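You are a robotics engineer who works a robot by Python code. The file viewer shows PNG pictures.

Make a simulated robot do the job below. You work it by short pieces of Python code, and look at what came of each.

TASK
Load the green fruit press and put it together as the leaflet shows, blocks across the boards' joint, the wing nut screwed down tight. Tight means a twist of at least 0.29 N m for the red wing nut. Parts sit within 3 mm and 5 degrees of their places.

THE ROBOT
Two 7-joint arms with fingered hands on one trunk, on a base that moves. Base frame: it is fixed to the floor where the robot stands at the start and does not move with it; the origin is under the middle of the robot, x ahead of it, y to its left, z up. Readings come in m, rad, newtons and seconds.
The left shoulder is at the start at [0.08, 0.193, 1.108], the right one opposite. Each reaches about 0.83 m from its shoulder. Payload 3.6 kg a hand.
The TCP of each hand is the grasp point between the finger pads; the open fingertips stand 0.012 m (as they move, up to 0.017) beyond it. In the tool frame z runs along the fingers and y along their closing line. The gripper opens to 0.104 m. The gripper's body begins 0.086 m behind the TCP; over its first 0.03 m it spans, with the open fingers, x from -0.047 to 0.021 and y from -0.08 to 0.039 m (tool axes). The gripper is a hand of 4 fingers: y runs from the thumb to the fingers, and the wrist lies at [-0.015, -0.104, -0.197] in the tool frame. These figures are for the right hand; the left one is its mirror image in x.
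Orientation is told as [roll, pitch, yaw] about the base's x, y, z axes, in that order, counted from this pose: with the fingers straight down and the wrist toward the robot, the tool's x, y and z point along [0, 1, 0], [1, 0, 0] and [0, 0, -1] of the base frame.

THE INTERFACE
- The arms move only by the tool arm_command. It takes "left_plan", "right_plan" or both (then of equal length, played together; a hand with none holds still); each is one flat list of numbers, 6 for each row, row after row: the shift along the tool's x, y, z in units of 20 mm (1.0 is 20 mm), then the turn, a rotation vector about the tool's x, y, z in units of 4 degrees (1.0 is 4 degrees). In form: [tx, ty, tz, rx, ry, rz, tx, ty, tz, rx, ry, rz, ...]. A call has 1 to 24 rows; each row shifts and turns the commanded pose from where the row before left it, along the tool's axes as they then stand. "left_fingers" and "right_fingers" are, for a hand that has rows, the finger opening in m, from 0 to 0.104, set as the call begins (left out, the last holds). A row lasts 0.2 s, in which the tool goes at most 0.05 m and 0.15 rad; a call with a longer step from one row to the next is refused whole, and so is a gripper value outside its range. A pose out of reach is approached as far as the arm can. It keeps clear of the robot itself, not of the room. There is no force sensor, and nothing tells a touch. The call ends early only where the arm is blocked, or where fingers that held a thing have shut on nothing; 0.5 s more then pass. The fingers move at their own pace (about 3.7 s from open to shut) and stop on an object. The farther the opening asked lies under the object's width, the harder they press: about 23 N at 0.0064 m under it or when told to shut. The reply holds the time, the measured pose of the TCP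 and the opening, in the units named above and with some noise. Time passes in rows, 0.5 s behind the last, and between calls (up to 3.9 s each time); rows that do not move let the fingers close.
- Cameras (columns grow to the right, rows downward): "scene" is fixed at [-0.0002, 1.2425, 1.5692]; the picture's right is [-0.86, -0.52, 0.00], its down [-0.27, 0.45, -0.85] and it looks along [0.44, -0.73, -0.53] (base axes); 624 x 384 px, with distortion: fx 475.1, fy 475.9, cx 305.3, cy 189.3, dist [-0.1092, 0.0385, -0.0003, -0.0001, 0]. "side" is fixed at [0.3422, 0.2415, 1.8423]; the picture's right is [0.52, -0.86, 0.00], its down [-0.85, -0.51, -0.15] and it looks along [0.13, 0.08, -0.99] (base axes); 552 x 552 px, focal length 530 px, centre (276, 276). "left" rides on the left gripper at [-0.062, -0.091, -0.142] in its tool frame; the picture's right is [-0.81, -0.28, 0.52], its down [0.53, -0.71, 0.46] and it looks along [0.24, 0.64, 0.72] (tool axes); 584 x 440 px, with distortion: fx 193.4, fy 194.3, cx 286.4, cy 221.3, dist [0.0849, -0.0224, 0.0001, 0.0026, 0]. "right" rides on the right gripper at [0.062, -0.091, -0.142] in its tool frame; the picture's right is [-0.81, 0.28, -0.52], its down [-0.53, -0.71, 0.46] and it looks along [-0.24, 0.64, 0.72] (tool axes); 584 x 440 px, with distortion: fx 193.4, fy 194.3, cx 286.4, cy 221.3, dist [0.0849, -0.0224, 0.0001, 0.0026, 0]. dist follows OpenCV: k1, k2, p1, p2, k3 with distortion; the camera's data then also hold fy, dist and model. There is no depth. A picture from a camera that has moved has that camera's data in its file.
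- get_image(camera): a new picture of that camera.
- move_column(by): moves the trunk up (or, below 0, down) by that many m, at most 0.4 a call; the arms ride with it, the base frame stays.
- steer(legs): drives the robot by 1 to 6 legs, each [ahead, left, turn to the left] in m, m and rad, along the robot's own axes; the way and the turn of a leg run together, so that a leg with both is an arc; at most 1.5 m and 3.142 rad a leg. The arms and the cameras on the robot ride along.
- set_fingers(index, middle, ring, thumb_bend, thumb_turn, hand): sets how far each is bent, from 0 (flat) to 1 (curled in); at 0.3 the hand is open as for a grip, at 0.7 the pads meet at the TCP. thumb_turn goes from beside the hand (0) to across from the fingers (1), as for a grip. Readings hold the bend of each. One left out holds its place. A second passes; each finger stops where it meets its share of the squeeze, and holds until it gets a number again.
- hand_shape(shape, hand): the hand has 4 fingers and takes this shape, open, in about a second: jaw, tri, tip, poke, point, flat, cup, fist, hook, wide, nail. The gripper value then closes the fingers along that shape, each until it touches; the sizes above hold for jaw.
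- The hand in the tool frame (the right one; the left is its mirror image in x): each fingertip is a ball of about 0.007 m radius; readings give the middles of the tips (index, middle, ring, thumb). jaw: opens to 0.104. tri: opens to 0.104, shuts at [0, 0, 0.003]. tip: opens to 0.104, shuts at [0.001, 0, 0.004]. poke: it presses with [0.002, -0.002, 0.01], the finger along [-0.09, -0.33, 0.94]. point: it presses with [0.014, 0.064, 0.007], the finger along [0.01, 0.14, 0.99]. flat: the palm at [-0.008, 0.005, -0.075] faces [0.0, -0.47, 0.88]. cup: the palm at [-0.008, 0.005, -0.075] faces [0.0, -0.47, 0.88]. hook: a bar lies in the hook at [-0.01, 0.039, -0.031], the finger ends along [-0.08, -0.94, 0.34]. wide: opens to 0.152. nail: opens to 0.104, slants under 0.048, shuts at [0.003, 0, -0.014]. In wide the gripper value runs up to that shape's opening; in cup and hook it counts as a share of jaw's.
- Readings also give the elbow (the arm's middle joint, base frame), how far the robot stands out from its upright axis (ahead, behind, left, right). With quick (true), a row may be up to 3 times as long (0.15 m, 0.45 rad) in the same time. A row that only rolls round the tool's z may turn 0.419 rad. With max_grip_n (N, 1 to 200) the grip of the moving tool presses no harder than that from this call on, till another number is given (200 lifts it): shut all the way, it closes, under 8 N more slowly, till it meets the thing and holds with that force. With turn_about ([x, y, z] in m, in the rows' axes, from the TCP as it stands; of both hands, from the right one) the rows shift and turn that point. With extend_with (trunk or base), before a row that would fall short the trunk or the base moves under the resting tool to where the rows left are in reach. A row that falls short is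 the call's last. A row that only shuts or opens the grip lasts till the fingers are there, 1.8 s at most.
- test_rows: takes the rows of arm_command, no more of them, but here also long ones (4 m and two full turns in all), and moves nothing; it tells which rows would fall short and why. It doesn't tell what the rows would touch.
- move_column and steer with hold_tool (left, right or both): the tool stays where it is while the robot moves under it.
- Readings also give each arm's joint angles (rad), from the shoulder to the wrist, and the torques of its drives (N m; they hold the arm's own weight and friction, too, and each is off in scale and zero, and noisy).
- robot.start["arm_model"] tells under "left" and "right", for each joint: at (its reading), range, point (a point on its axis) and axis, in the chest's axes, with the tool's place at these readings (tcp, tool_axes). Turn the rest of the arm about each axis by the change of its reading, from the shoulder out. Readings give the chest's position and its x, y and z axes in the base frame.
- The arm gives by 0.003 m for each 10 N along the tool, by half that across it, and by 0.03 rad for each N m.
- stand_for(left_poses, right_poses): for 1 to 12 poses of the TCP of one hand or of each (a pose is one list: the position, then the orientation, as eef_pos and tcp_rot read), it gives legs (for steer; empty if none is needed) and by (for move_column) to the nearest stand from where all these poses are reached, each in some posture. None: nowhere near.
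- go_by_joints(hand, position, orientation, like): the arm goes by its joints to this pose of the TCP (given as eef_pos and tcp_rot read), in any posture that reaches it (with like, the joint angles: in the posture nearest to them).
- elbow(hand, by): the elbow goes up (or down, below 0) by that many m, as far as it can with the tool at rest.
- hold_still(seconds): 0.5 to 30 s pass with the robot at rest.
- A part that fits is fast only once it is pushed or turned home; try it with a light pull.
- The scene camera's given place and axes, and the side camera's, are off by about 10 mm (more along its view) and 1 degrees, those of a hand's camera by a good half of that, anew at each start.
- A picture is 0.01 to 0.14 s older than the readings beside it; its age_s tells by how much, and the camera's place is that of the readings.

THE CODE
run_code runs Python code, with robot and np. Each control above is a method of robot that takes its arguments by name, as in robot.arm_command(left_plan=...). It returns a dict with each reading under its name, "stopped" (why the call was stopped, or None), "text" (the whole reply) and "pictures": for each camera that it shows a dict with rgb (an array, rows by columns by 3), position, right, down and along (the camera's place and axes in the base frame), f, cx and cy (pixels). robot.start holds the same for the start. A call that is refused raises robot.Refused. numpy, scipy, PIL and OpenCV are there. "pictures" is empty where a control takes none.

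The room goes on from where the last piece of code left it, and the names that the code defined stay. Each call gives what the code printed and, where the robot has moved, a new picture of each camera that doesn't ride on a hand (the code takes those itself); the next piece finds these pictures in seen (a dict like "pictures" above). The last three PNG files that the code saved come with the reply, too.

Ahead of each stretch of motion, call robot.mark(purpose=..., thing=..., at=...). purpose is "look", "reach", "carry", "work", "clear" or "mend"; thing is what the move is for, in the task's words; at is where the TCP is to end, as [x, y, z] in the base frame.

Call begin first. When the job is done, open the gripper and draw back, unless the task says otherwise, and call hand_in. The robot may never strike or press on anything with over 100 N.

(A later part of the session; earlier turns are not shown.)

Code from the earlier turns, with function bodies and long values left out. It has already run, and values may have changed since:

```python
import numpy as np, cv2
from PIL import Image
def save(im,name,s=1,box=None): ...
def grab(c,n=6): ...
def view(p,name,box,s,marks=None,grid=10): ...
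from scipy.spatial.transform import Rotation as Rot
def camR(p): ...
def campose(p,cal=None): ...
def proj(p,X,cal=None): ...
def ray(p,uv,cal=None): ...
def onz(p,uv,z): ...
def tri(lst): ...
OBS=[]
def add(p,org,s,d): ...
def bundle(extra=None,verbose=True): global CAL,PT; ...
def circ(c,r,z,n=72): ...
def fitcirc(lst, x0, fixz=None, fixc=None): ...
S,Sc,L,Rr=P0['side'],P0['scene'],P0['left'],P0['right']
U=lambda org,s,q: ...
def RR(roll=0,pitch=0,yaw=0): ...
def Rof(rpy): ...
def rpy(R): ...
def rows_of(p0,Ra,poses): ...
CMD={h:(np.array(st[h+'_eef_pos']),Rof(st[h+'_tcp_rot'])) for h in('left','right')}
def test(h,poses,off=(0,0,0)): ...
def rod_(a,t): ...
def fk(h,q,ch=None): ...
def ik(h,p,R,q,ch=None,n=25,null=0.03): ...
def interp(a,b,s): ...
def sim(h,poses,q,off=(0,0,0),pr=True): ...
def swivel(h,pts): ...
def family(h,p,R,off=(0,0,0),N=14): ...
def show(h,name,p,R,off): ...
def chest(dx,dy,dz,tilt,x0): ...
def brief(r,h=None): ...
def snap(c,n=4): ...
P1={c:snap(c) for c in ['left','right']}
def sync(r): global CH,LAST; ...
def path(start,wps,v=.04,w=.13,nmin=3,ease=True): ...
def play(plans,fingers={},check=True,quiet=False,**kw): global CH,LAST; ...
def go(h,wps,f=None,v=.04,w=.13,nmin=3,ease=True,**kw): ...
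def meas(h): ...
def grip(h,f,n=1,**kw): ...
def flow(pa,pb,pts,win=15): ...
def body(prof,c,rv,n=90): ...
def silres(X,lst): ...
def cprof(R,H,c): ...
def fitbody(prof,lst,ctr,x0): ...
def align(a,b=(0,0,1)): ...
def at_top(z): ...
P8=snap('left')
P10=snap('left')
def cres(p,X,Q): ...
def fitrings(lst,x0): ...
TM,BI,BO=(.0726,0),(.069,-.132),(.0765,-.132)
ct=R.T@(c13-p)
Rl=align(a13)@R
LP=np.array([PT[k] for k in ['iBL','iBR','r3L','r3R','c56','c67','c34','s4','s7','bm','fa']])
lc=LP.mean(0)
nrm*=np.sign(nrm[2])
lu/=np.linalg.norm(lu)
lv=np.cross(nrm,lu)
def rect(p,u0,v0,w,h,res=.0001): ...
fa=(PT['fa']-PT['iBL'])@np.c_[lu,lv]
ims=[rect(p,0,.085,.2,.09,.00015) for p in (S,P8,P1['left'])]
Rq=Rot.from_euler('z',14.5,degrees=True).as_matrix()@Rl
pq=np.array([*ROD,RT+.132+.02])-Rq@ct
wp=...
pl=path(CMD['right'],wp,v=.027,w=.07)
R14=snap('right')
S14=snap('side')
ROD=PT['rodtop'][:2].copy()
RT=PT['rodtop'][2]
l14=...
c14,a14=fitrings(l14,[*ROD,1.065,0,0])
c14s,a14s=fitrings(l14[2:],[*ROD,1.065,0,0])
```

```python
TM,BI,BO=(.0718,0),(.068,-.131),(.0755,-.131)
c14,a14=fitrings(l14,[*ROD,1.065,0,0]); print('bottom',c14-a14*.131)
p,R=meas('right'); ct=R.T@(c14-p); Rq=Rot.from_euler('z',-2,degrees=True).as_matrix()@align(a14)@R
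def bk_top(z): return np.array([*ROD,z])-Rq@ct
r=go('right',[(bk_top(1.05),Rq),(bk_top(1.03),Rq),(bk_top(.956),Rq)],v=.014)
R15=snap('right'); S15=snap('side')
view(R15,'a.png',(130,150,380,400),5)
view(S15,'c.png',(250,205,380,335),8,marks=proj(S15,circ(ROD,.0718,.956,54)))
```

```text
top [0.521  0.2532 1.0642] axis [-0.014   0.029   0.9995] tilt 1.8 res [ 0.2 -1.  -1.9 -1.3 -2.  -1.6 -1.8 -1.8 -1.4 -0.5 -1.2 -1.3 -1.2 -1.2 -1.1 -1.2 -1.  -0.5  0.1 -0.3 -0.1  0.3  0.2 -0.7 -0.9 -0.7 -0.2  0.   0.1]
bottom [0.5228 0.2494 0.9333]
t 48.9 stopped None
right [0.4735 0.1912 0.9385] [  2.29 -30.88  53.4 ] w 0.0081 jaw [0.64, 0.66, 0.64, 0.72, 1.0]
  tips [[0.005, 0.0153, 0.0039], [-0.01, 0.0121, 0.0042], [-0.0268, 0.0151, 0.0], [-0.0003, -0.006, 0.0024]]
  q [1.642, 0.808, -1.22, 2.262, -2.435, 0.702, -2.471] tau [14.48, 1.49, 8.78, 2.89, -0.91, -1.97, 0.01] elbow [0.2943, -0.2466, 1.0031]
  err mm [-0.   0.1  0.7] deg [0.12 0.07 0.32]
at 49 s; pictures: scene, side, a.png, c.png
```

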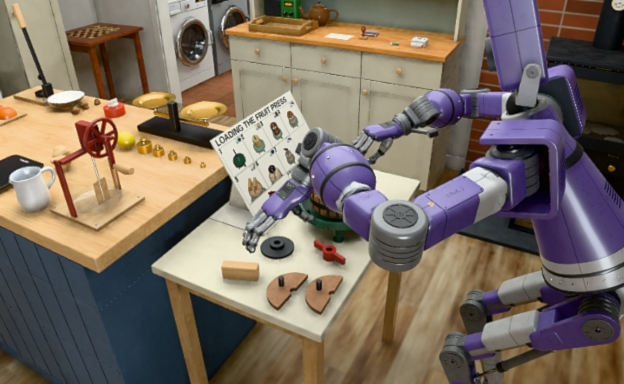

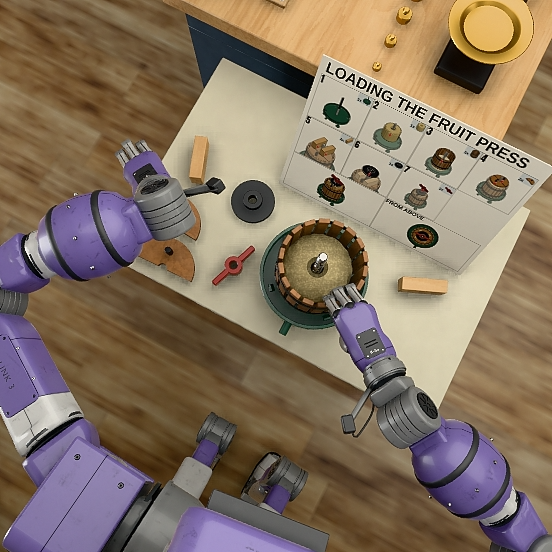

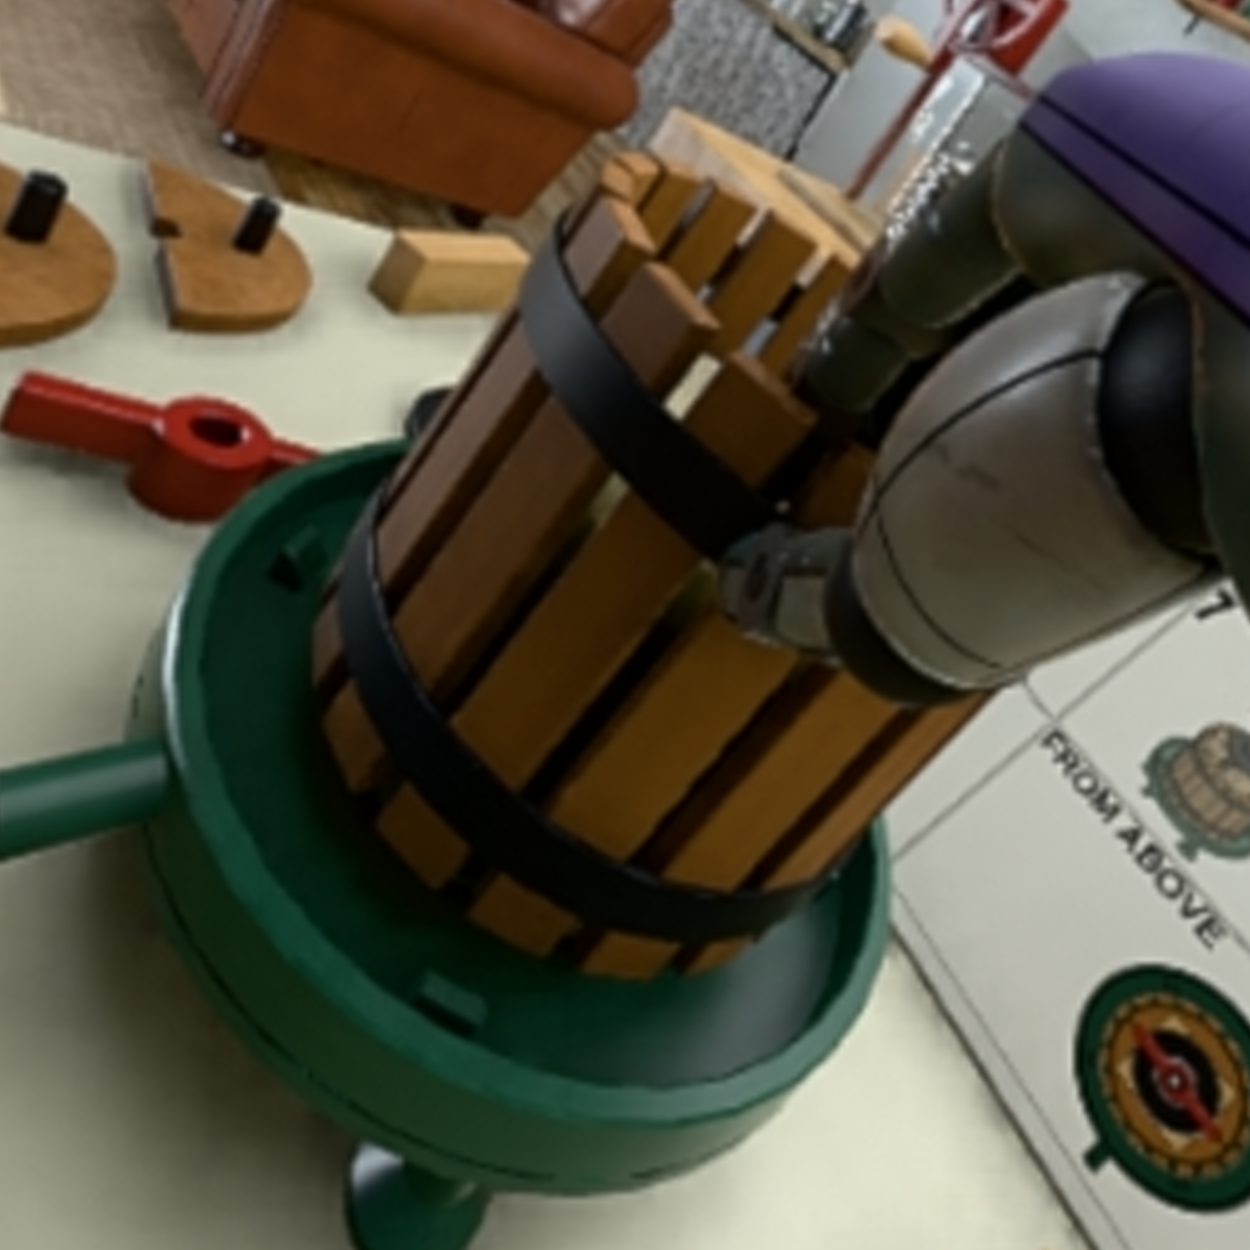

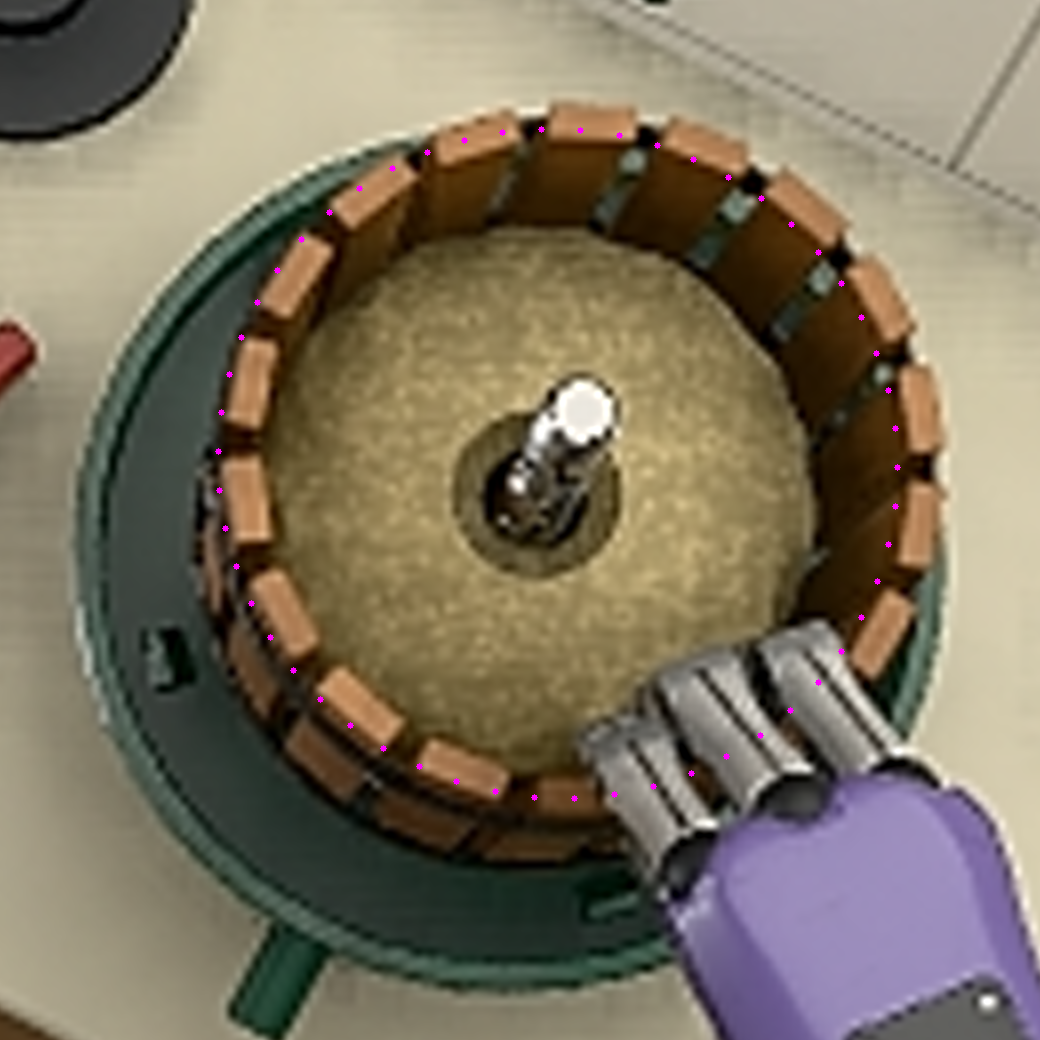

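```python
l15=[(R15,(130,150),5,TM,[(683,295),(629,225),(678,175),(729,197),(787,232)]),(R15,(130,150),5,BO,[(340,760),(407,857),(505,937),(615,976),(712,966)]),
 (S15,(250,205),8,TM,[(252,383),(296,276),(374,191),(476,139),(591,123),(704,146),(804,208),(879,298),(920,408),(920,525),(885,633),(247,500),(285,612),(361,706),(464,768)])]
c15,a15=fitrings(l15,[*ROD,.956,0,0]); print('bottom',c15-a15*.131)
print(fitcirc([(S15,(250,205),8,l15[2][4])],[*ROD,.956,.072],fixz=.956))
print(np.mean([(np.degrees(np.arctan2(*(onz(S15,U((250,205),8,q),c15[2])[:2]-c15[:2])[::-1]))-3)%20+3 for q in l15[2][4]]))
for k,q in dict(nut=(214,431),k1=(268,204),k2=(47,180),b1L=(148,160),b1R=(175,310)).items(): print(k,proj(R15,PT[k])-U((130,150),5,q))
view(R15,'a.png',(130,150,380,400),5,marks=proj(R15,np.r_[circ(ROD,.0755,.8115,60),circ(ROD,.105,.829,60),circ(ROD,.085,.821,60)]))
Image.fromarray(rect(R15,fa[0]-.036,fa[1]-.036,.072,.072,.0001)).save('b.png')
```

```text
top [0.5297 0.2453 0.9573] axis [ 0.0098 -0.0222  0.9997] tilt 1.4 res [-1.  -0.5 -1.2 -1.6 -2.3 -0.1 -1.1 -1.  -0.9 -1.1 -0.2 -0.5 -0.7 -0.9 -0.8 -0.6 -0.6 -0.3  0.1  0.5  1.3  0.3  0.5  0.6  0.6]
bottom [0.5284 0.2482 0.8264]
(array([0.5287, 0.2443, 0.956 , 0.072 ]), np.float64(0.22))
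9.500590900932714
nut [0.3225 0.0064]
k1 [-0.4751 -0.0304]
k2 [-0.4819 -0.1225]
b1L [-1.0931  0.1086]
b1R [0.2706 1.1489]
at 49 s; pictures: a.png, b.png
```

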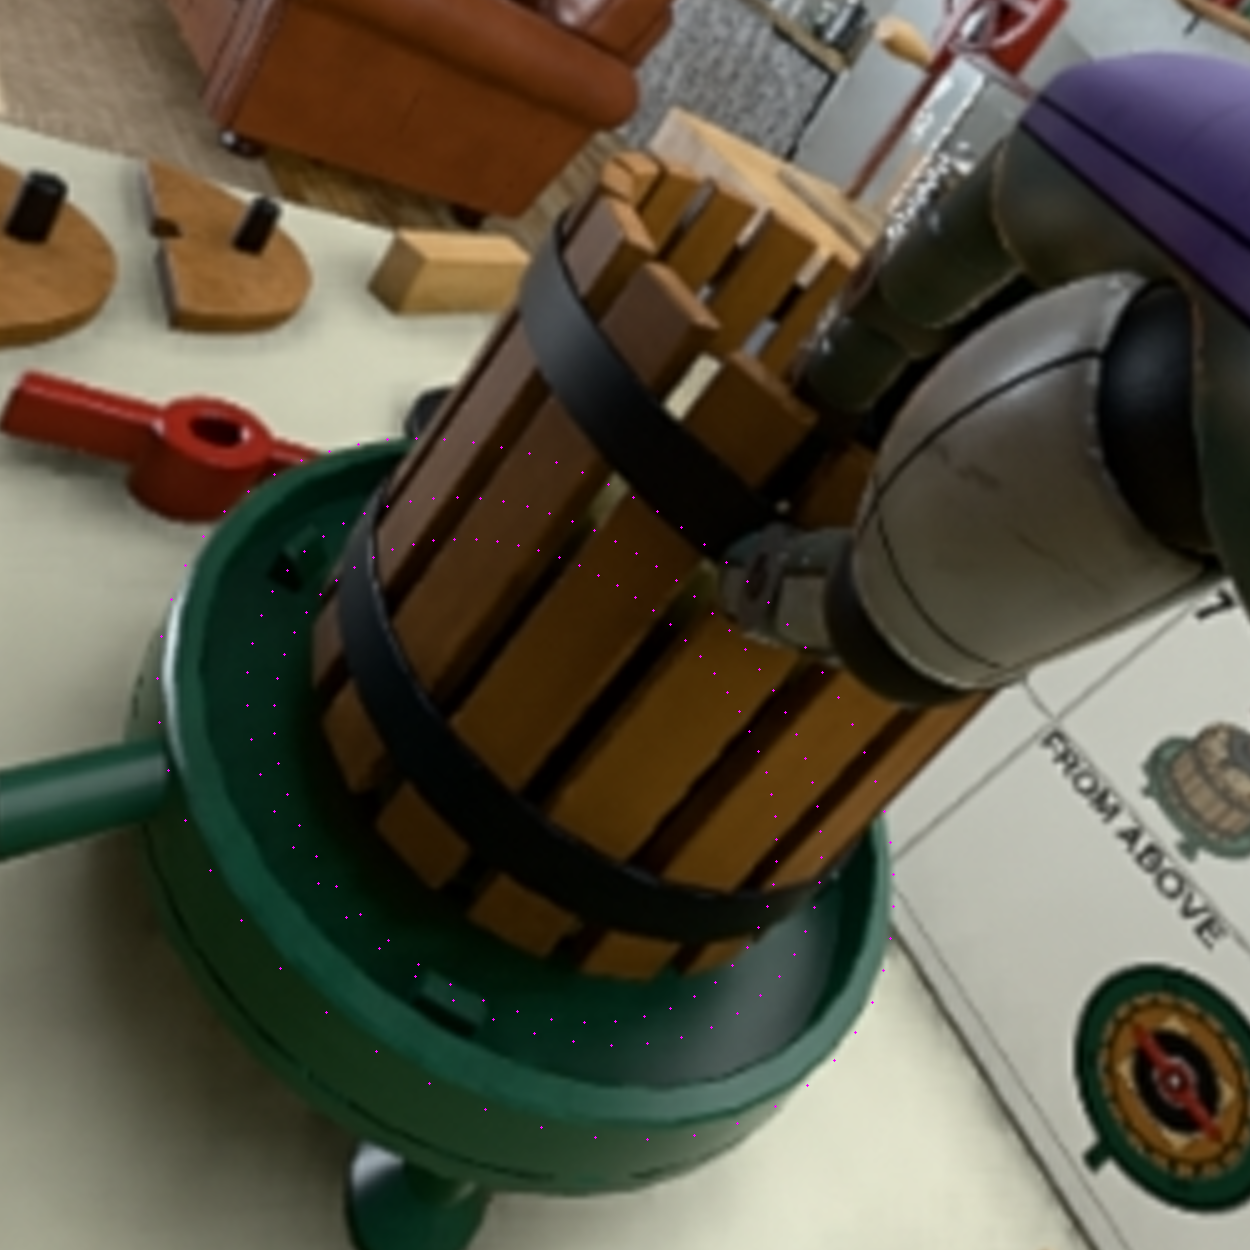

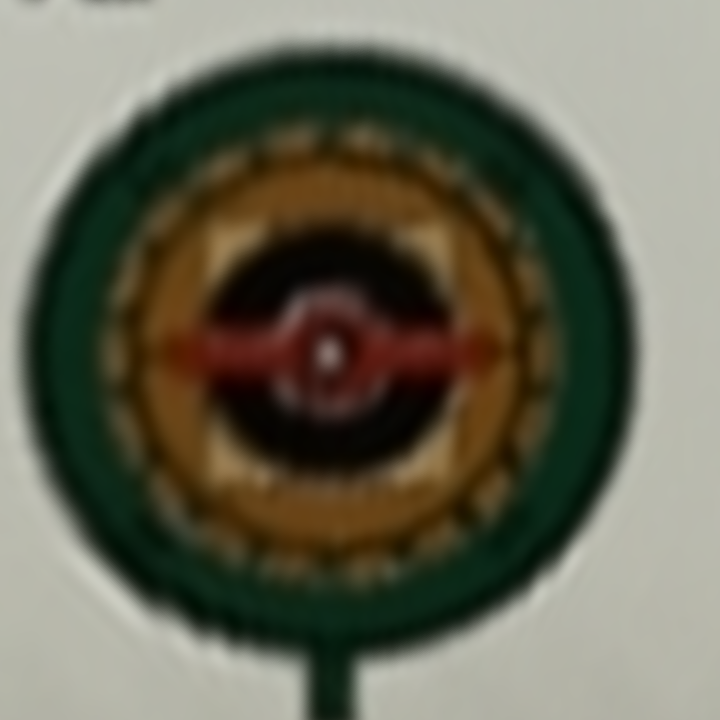

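```python
p,R=meas('right'); ct=R.T@(np.array([.529,.2447,.957])-p); Rq=Rot.from_euler('z',3,degrees=True).as_matrix()@align(np.array([.008,-.02,.9998]))@R
r=go('right',[(bk_top(.953),Rq),(bk_top(.9435),Rq)],v=.004,w=.03,ease=False)
R16=snap('right'); S16=snap('side')
view(R16,'a.png',(130,150,380,400),5,marks=proj(R16,np.r_[circ(ROD,.0755,.8115,60)]))
view(S16,'c.png',(250,205,380,335),8,marks=proj(S15,circ(ROD,.072,.943,54)))
```

```text
t 50.4 stopped None
right [0.4715 0.1907 0.9276] [  0.97 -30.08  56.95] w 0.0081 jaw [0.64, 0.66, 0.64, 0.72, 1.0]
  tips [[0.005, 0.0153, 0.0039], [-0.01, 0.0121, 0.0042], [-0.0268, 0.0151, 0.0], [-0.0004, -0.0073, 0.0017]]
  q [1.66, 0.819, -1.262, 2.232, -2.375, 0.642, -2.559] tau [15.56, 0.81, 8.73, 2.64, -0.61, -2.04, 0.04] elbow [0.2936, -0.2502, 1.008]
  err mm [-0.9 -1.5  2. ] deg [-0.17  0.01 -0.12]
at 50 s; pictures: scene, side, a.png, c.png
```

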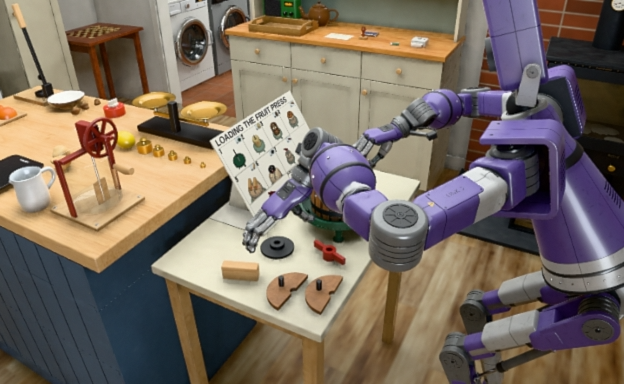

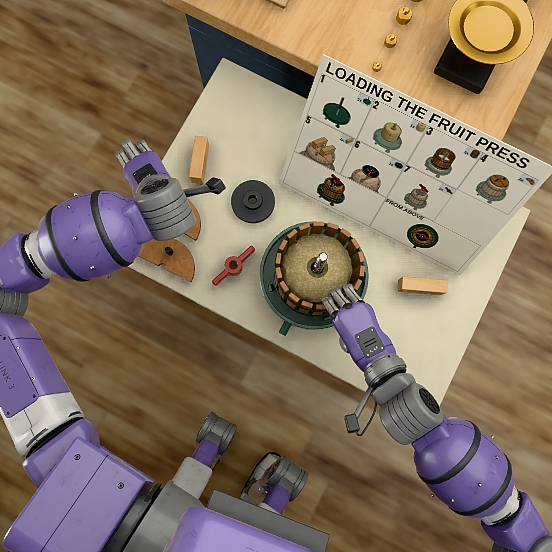

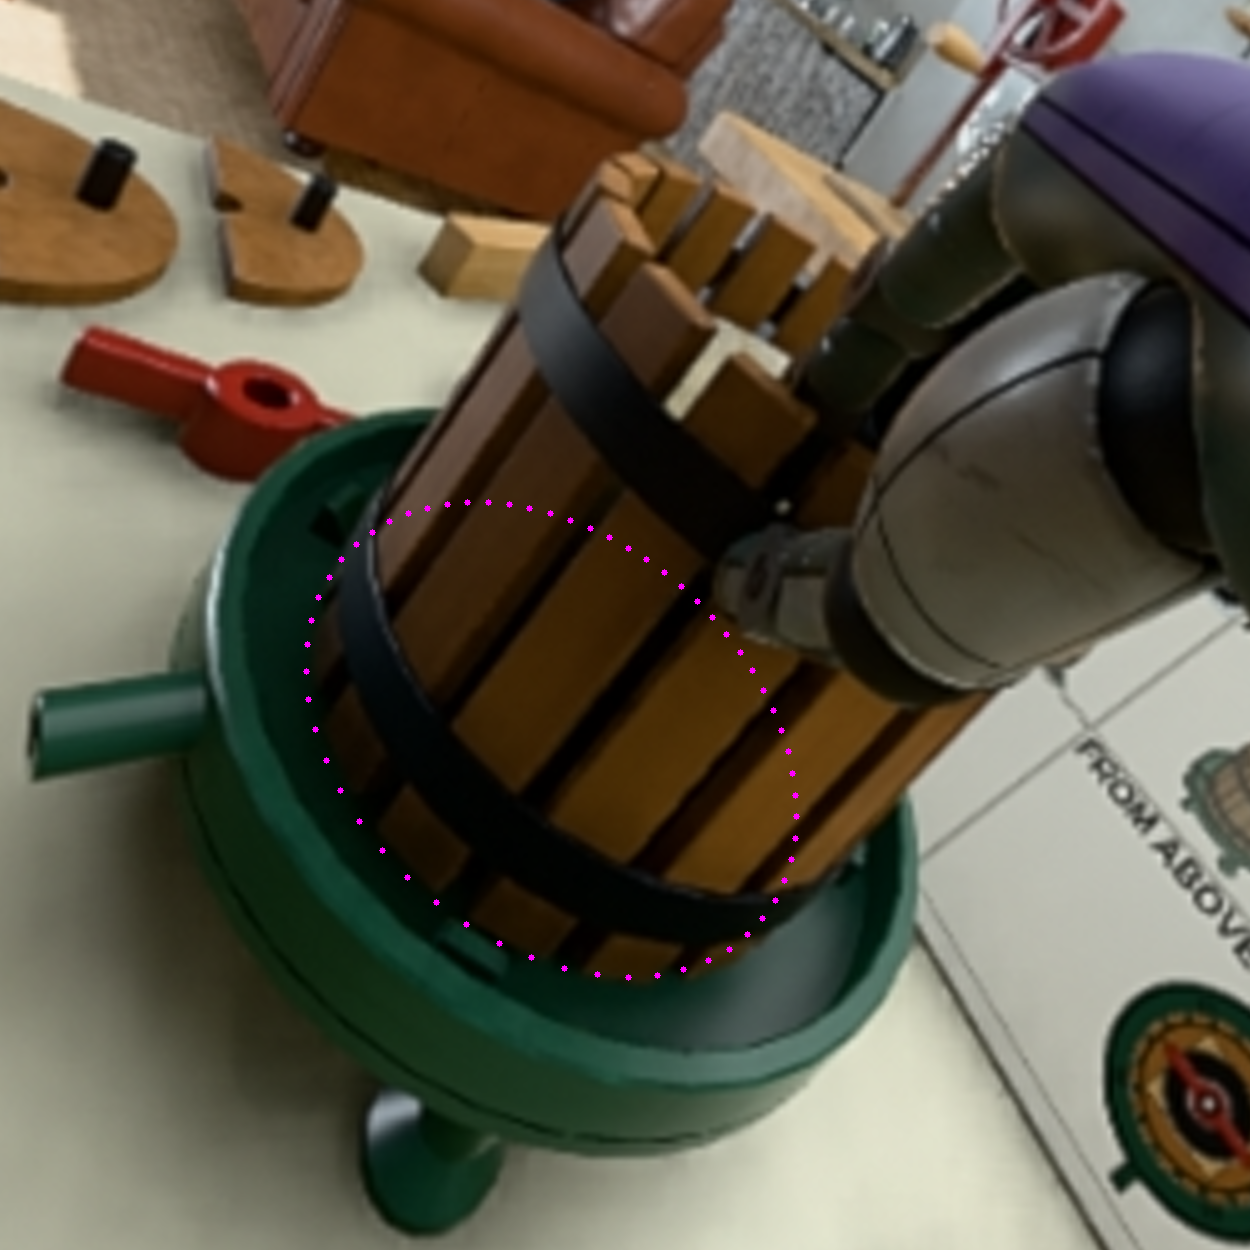

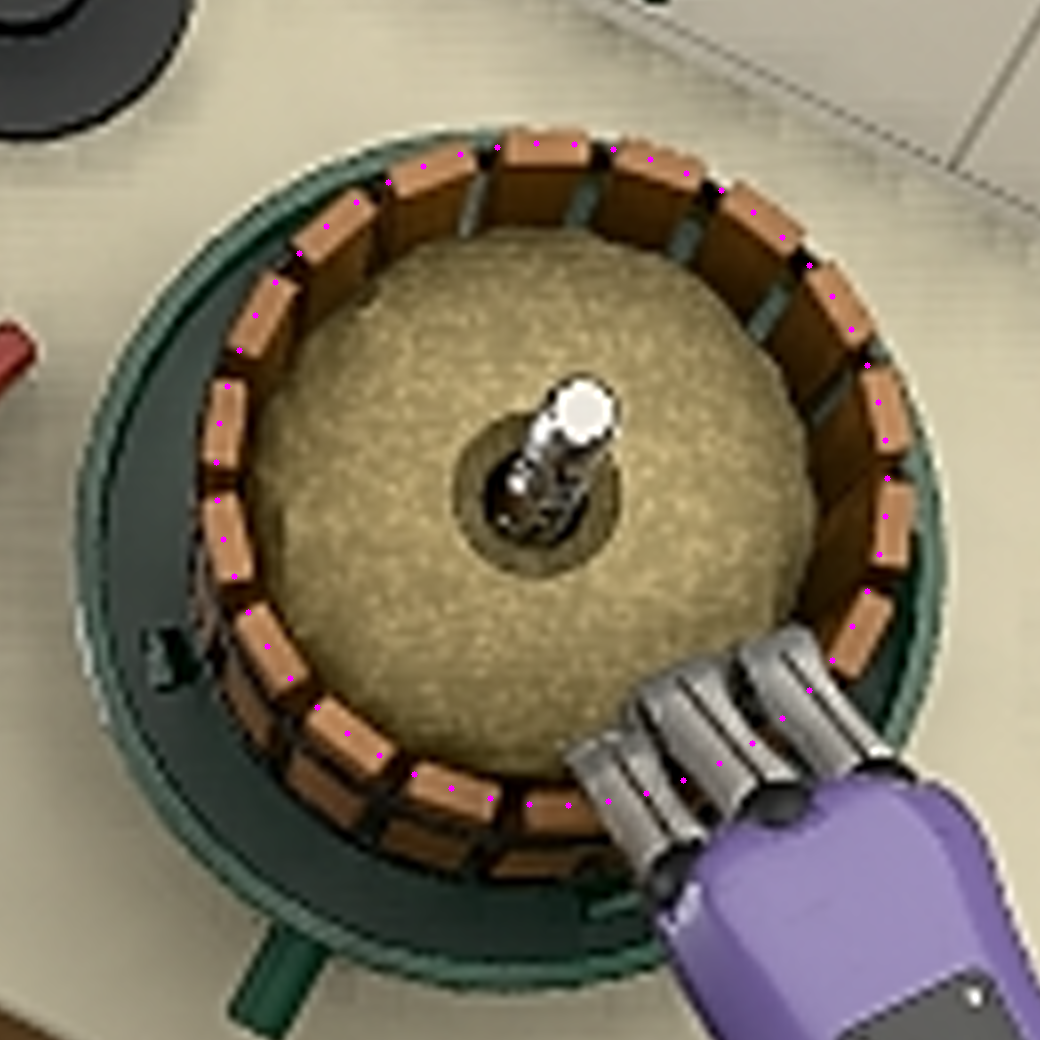

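```python
r=go('right',[(bk_top(.939)+[-.0003,.0007,0],Rq)],v=.002,ease=False)
R17=snap('right'); S17=snap('side')
print(flow(R16,R17,[U((130,150),5,q) for q in [(650,265),(625,175),(770,215),(560,950),(680,950),(745,360)]]))
view(R17,'a.png',(130,150,380,400),5,marks=proj(R17,np.r_[circ(ROD,.0755,.8115,60)]))
view(S17,'c.png',(250,205,380,335),8,marks=proj(S15,circ(ROD,.072,.943,54)))
```

```text
t 51.5 stopped None
right [0.4724 0.1941 0.9246] [  1.09 -30.25  57.01] w 0.0082 jaw [0.64, 0.66, 0.64, 0.72, 1.0]
  tips [[0.0051, 0.0147, 0.0025], [-0.01, 0.0121, 0.0042], [-0.0268, 0.0151, 0.0], [-0.0004, -0.0063, 0.0023]]
  q [1.648, 0.812, -1.262, 2.231, -2.396, 0.642, -2.553] tau [14.38, 0.48, 8.68, 2.59, -0.62, -1.97, 0.01] elbow [0.2913, -0.2498, 1.0038]
  err mm [0.3 1.2 3.5] deg [ 0.02 -0.   -0.  ]
[[-0.0128  0.1434]
 [ 0.0992 -0.0634]
 [ 0.4479 -0.3885]
 [ 0.9822 -0.643 ]
 [ 0.6811 -0.4   ]
 [ 0.673  -0.8801]]
at 51 s; pictures: scene, side, a.png, c.png
```

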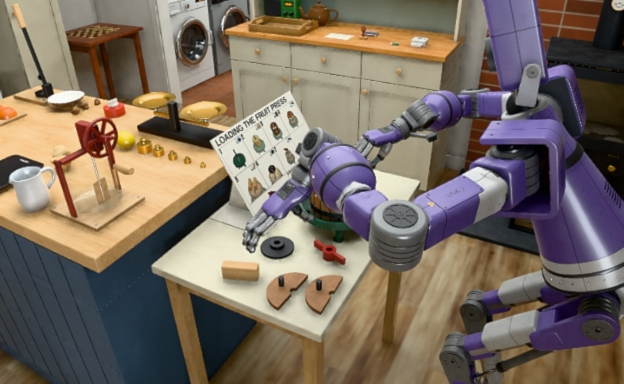

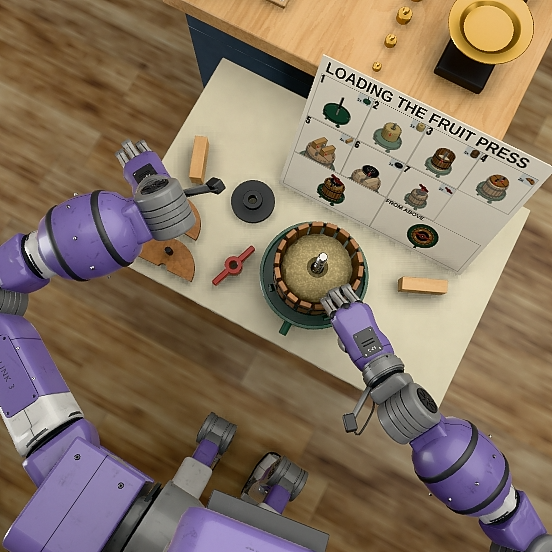

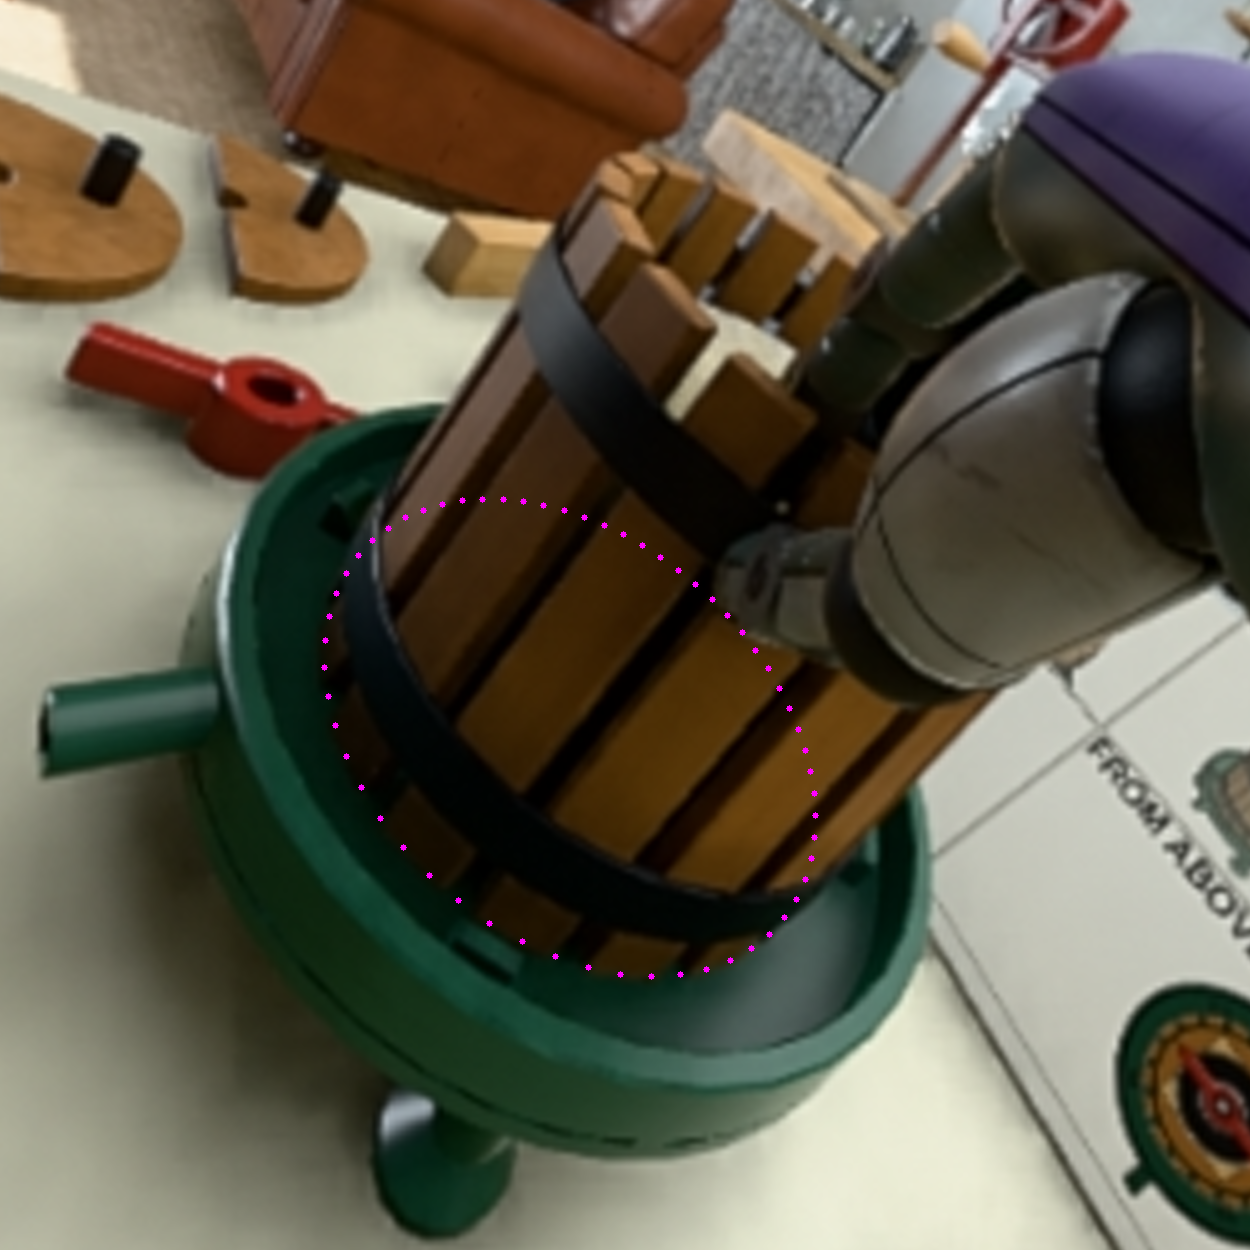

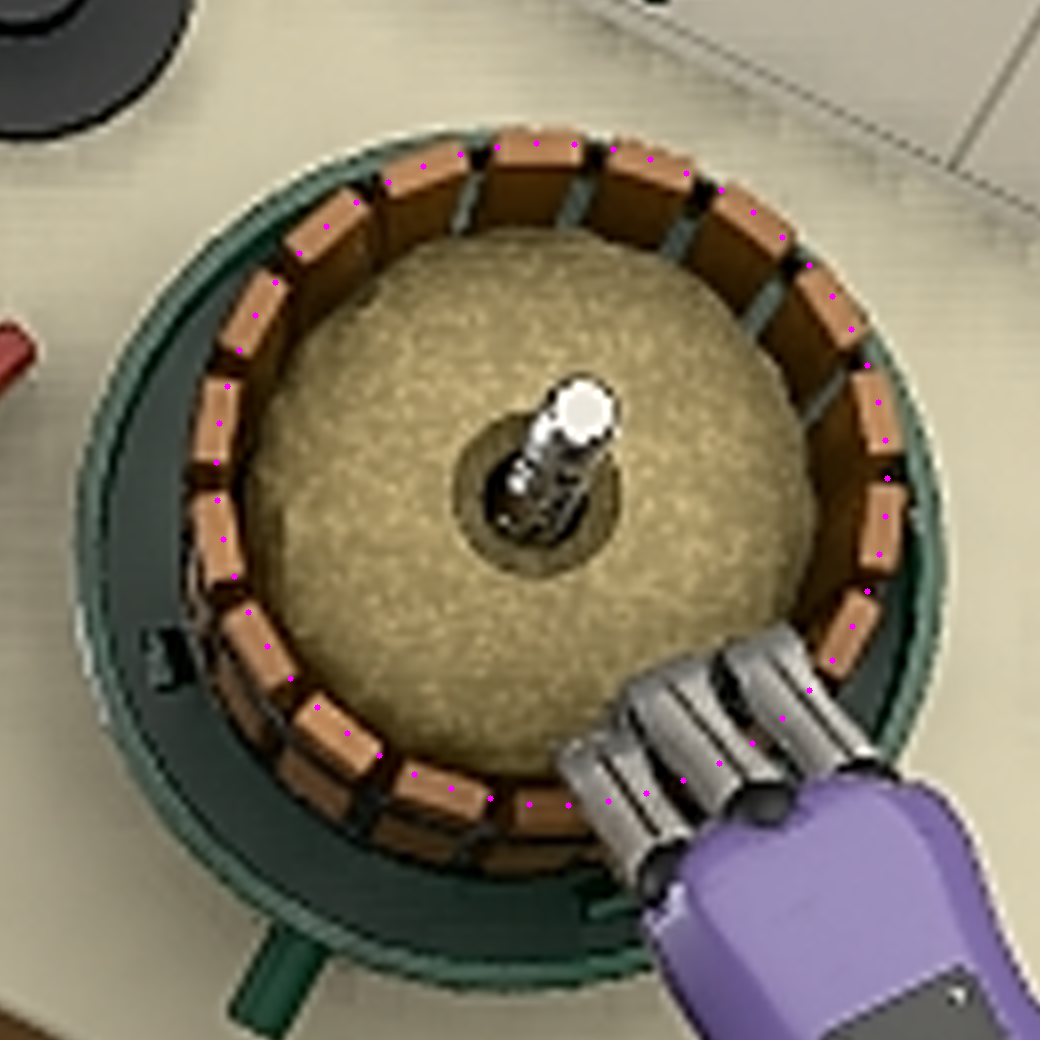

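```python
pk=np.array([.51,.04,1.0]); pc=CMD['right'][0]
robot.mark(purpose='clear',thing='basket',at=[float(x) for x in pk])
r=grip('right',0.032,1)
assert r['right_width']>.025
r=go('right',[(pc+[0,0,.045],Rq),(pk,RR(0,-12,40))],v=.025,w=.08)
R18=snap('right'); S18=snap('side')
view(R18,'a.png',(30,20,330,280),4,marks=proj(R18,np.r_[circ(ROD,.0755,.8115,40),circ(ROD,.072,.943,40),[[*ROD,RT]]]))
view(S18,'c.png',(250,205,380,335),8,marks=proj(S15,circ(ROD,.072,.943,54)))
```

```text
t 53.1 stopped None
right [0.4725 0.1938 0.9244] [  1.09 -30.25  57.01] w 0.0334 jaw [0.58, 0.58, 0.57, 0.57, 1.0]
  tips [[0.0059, 0.0236, 0.0035], [-0.0103, 0.0231, 0.0035], [-0.0275, 0.0238, -0.0002], [-0.0001, -0.0246, 0.0025]]
  q [1.648, 0.812, -1.262, 2.229, -2.395, 0.641, -2.555] tau [12.81, 0.88, 6.66, 2.25, -0.3, -0.91, 0.03] elbow [0.2913, -0.2498, 1.0038]
  err mm [0.4 0.9 3.3] deg [ 0.02 -0.   -0.  ]
t 55.9 stopped None
right [0.5096 0.0388 1.0005] [ -0.06 -12.26  40.16] w 0.0331 jaw [0.58, 0.58, 0.58, 0.57, 1.0]
  tips [[0.0059, 0.0236, 0.0035], [-0.0103, 0.0231, 0.0035], [-0.0271, 0.0232, 0.0003], [-0.0001, -0.0246, 0.0025]]
  q [2.026, 1.061, -1.216, 2.157, -1.817, 1.026, -2.688] tau [12.64, 0.64, 7.09, -0.04, -0.39, -0.71, 0.02] elbow [0.2586, -0.2998, 1.0965]
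  err mm [-0.4 -1.2  0.5] deg [ 0.13 -0.24  0.15]
at 56 s; pictures: scene, side, a.png, c.png
```

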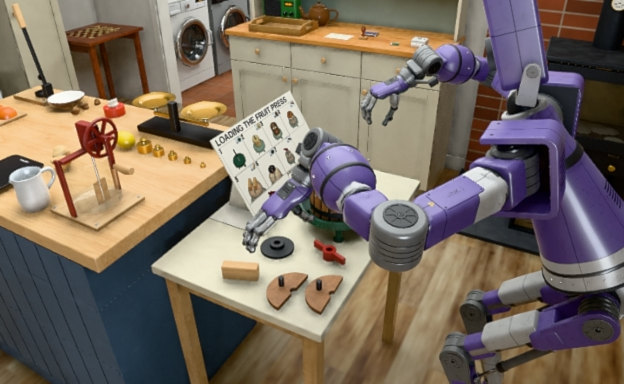

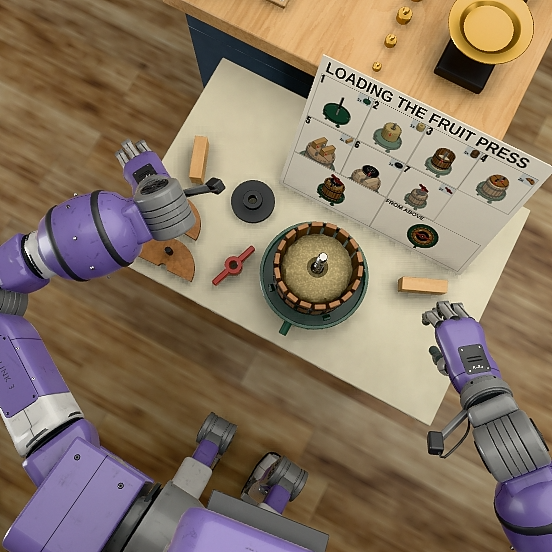

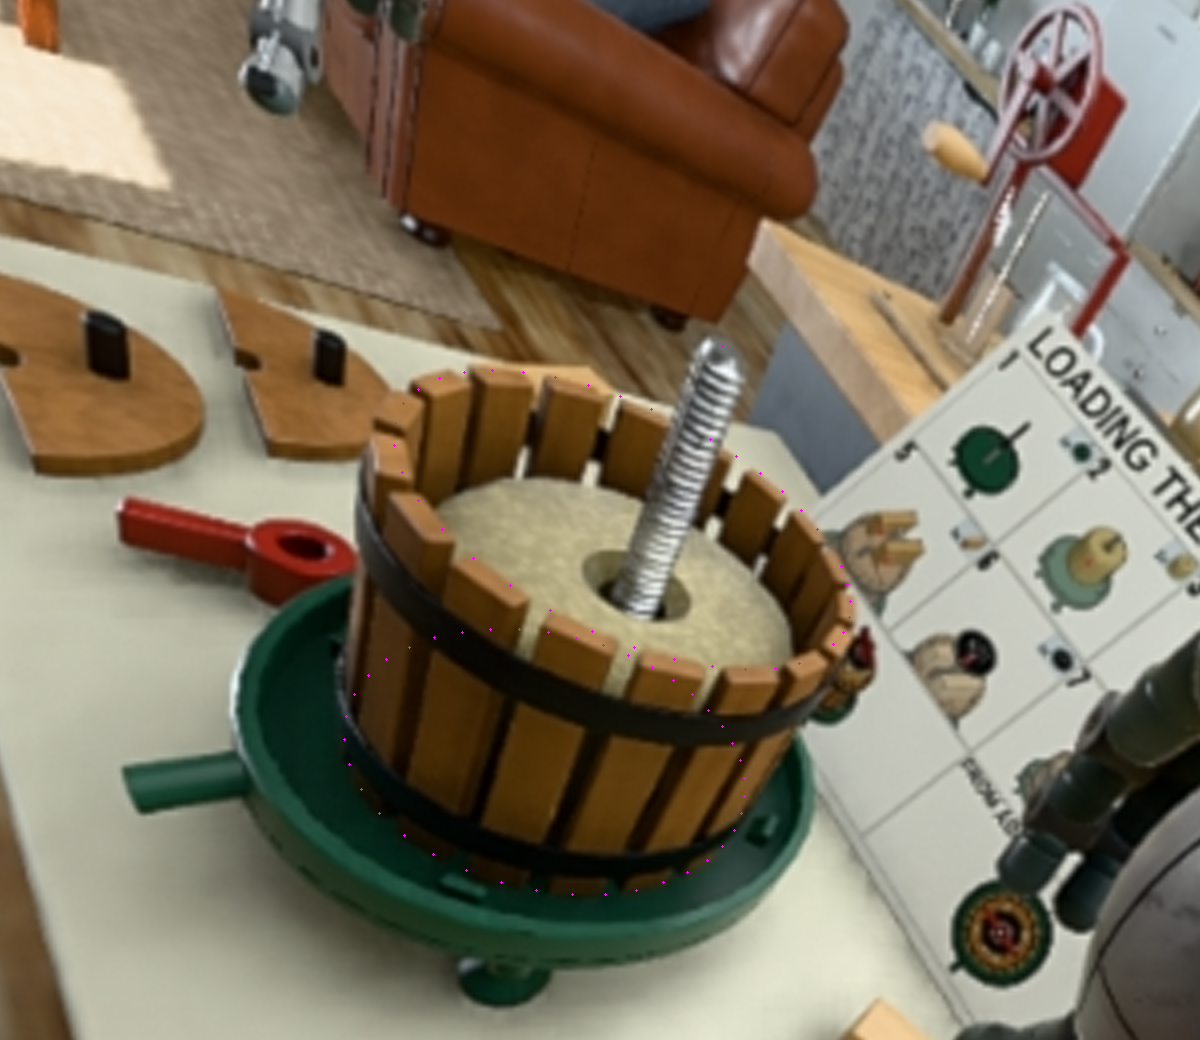

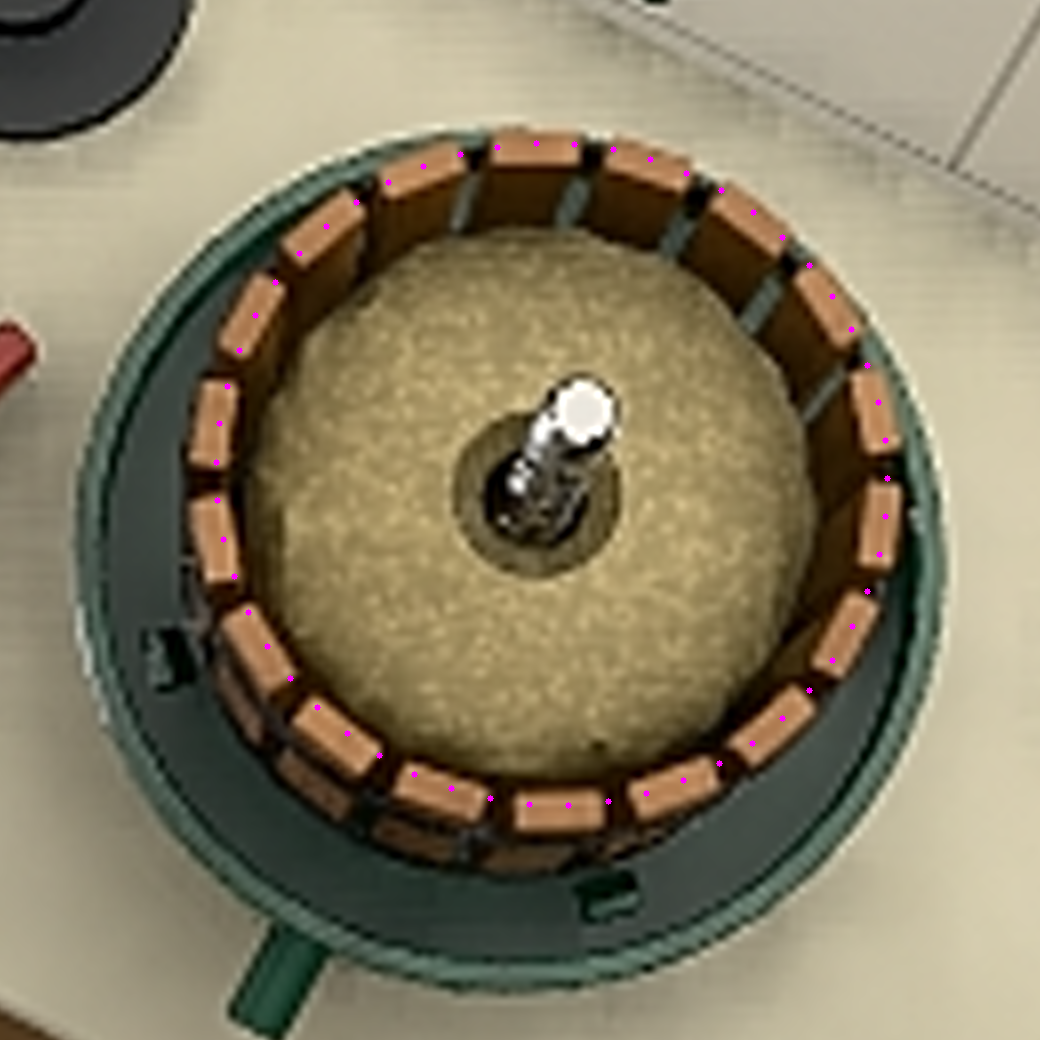

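```python
add(R18,(30,20),4,dict(nut=(305,546),k1=(331,338),k2=(104,319),b1L=(219,287),b1R=(270,442),b2R=(35,454),lTL=(1035,316),c56=(991,535),bm=(864,833),fa=(1001,932)))
add(R15,(130,150),5,dict(nut=(214,431),k1=(268,204),k2=(47,180),fa=(1174,1082)))
stv=[(215,422),(251,316),(323,227),(422,171),(535,149),(647,166),(747,221),(825,305),(874,410),(880,526),(845,636),(772,727),(674,787),(559,810),(442,793),(337,738),(258,651),(216,540)]
bundle(verbose=False); ROD=PT['rodtop'][:2].copy(); RT=PT['rodtop'][2]; print(PT['rodtop'],PT['rodbase'])
print('basket',fitcirc([(S18,(250,205),8,stv),(R18,(30,20),4,[(422,517),(490,583),(580,635),(673,666),(751,675),(805,664),(392,455)])],[*ROD,.943,.072]))
print('basket',fitcirc([(S18,(250,205),8,stv)],[*ROD,.943,.072],fixz=.942))
print('tray rim outer',fitcirc([(S18,(250,205),8,[(76,540),(130,345),(290,178),(948,570),(820,865),(510,992),(200,860)])],[.52,.25,.83,.1],fixz=.828))
print('cake',onz(S18,U((250,205),8,(537,494)),.911))
for k in ['k1','b1L','b1R','k2','b2L','b2R','A1','A2','A3','A4','B1','B2','B3','B4','plate','nut','cake','tNL']: print(k,PT[k])
print('board1',fitcirc([(P10,(130,50),3.5,[(600,792),(680,766),(760,792),(820,870),(846,970),(832,1050)]),(S,(100,40),5,[(260,788),(350,764),(440,800),(495,880),(497,960)]),(P1['left'],(190,20),4,[(396,980),(430,905),(520,868),(580,898)])],[.47,.56,.768,.066]))
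print('knob base',tri([(P10,U((130,50),3.5,(724,858))),(R18,U((30,20),4,(329,379))),(P1['left'],U((190,20),4,(470,922)))]))
print('A bottom',tri([(P10,U((130,50),3.5,(863,733))),(R15,U((130,150),5,(395,312))),(P1['left'],U((190,20),4,(451,829)))]))
```

```text
scene [ 0.0029  0.0022 -0.0055  0.0039 -0.0209  0.0101]
side [ 0.0024  0.0018  0.0063  0.0002  0.0121 -0.006 ]
left [ 0.0028 -0.0079  0.0005  0.0034  0.0062  0.0005]
right [ 0.0006  0.003   0.0041  0.0015 -0.0024  0.0019]
[0.5248 0.249  1.0082] [0.5247 0.2491 0.8117]
basket (array([0.5239, 0.2494, 0.9398, 0.0721]), np.float64(0.25))
basket (array([0.5231, 0.2495, 0.942 , 0.0721]), np.float64(0.15))
tray rim outer (array([0.5261, 0.2485, 0.828 , 0.1055]), np.float64(0.27))
cake [0.5249 0.2494 0.911 ]
k1 [0.5062 0.5596 0.7952]
b1L [0.4726 0.6253 0.7674]
b1R [0.471  0.4938 0.7671]
k2 [0.4217 0.5239 0.796 ]
b2L [0.3816 0.5864 0.768 ]
b2R [0.393  0.4557 0.7679]
A1 [0.653  0.6071 0.797 ]
A2 [0.6638 0.5844 0.7969]
A3 [0.582  0.5477 0.7971]
A4 [0.5716 0.5695 0.7972]
B1 [0.6202 0.0952 0.7968]
B2 [0.6596 0.0156 0.7971]
B3 [0.6375 0.0054 0.7962]
B4 [0.5968 0.0851 0.797 ]
plate [0.6029 0.4375 0.7818]
nut [0.4655 0.3982 0.785 ]
cake [0.7547 0.5733 0.8601]
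tNL [0.3511 0.6375 0.7533]
board1 (array([0.4685, 0.5607, 0.7676, 0.0666]), np.float64(0.36))
knob base [0.5059 0.5602 0.7682]
A bottom [0.5812 0.549  0.7598]
at 56 s; pictures: none, as the robot has not moved
```

```python
K1=np.array([.506,.5598,.7958])
robot.mark(purpose='reach',thing='first board',at=[.506,.56,.789])
r=robot.hand_shape(shape='tri',hand='left'); LAST=r; brief(r,'left')
r=go('left',[(K1+[0,0,.03],RR(0,0,65))],f=0.034,v=.012)
P19=snap('left'); p,R=meas('left')
view(P19,'a.png',(150,150,400,400),5,marks=proj(P19,np.r_[p+np.array(LAST['left_fingertips'])@R.T,[PT['k1'],PT['b1L'],PT['b1R']]]))
C19=snap('scene'); view(C19,'b.png',(230,210,350,320),9,marks=proj(C19,p+np.array(LAST['left_fingertips'])@R.T))
```

```text
t 56.8 stopped None
left [0.5028 0.5577 0.9202] [ 0.    0.11 64.92] w 0.0992 tri [0.28, 0.29, 0.91, 0.28, 0.98]
  tips [[-0.0094, 0.0609, 0.0023], [0.009, 0.06, 0.0037], [0.0252, -0.007, -0.0492], [0.0005, -0.0597, 0.0008]]
  q [1.876, 1.237, -1.229, 1.95, 0.887, -1.822, 1.705] tau [10.19, 2.97, 7.22, 0.05, -0.6, -0.36, 0.21] elbow [0.2071, 0.6314, 1.0827]
t 59.2 stopped None
left [0.5069 0.5619 0.8252] [ 0.    0.11 65.03] w 0.0329 tri [0.57, 0.57, 0.95, 0.58, 1.0]
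  tips [[-0.0073, 0.0234, 0.0036], [0.0093, 0.0236, 0.0041], [0.025, -0.007, -0.0547], [0.0004, -0.025, 0.0031]]
  q [1.679, 1.216, -1.293, 1.894, 0.75, -1.632, 1.81] tau [9.48, 4.49, 6.91, 0.62, -0.61, -0.33, 0.19] elbow [0.2061, 0.6306, 1.0541]
  err mm [ 0.9  2.1 -0.6] deg [-0.1   0.05  0.03]
at 59 s; pictures: scene, side, a.png, b.png
```

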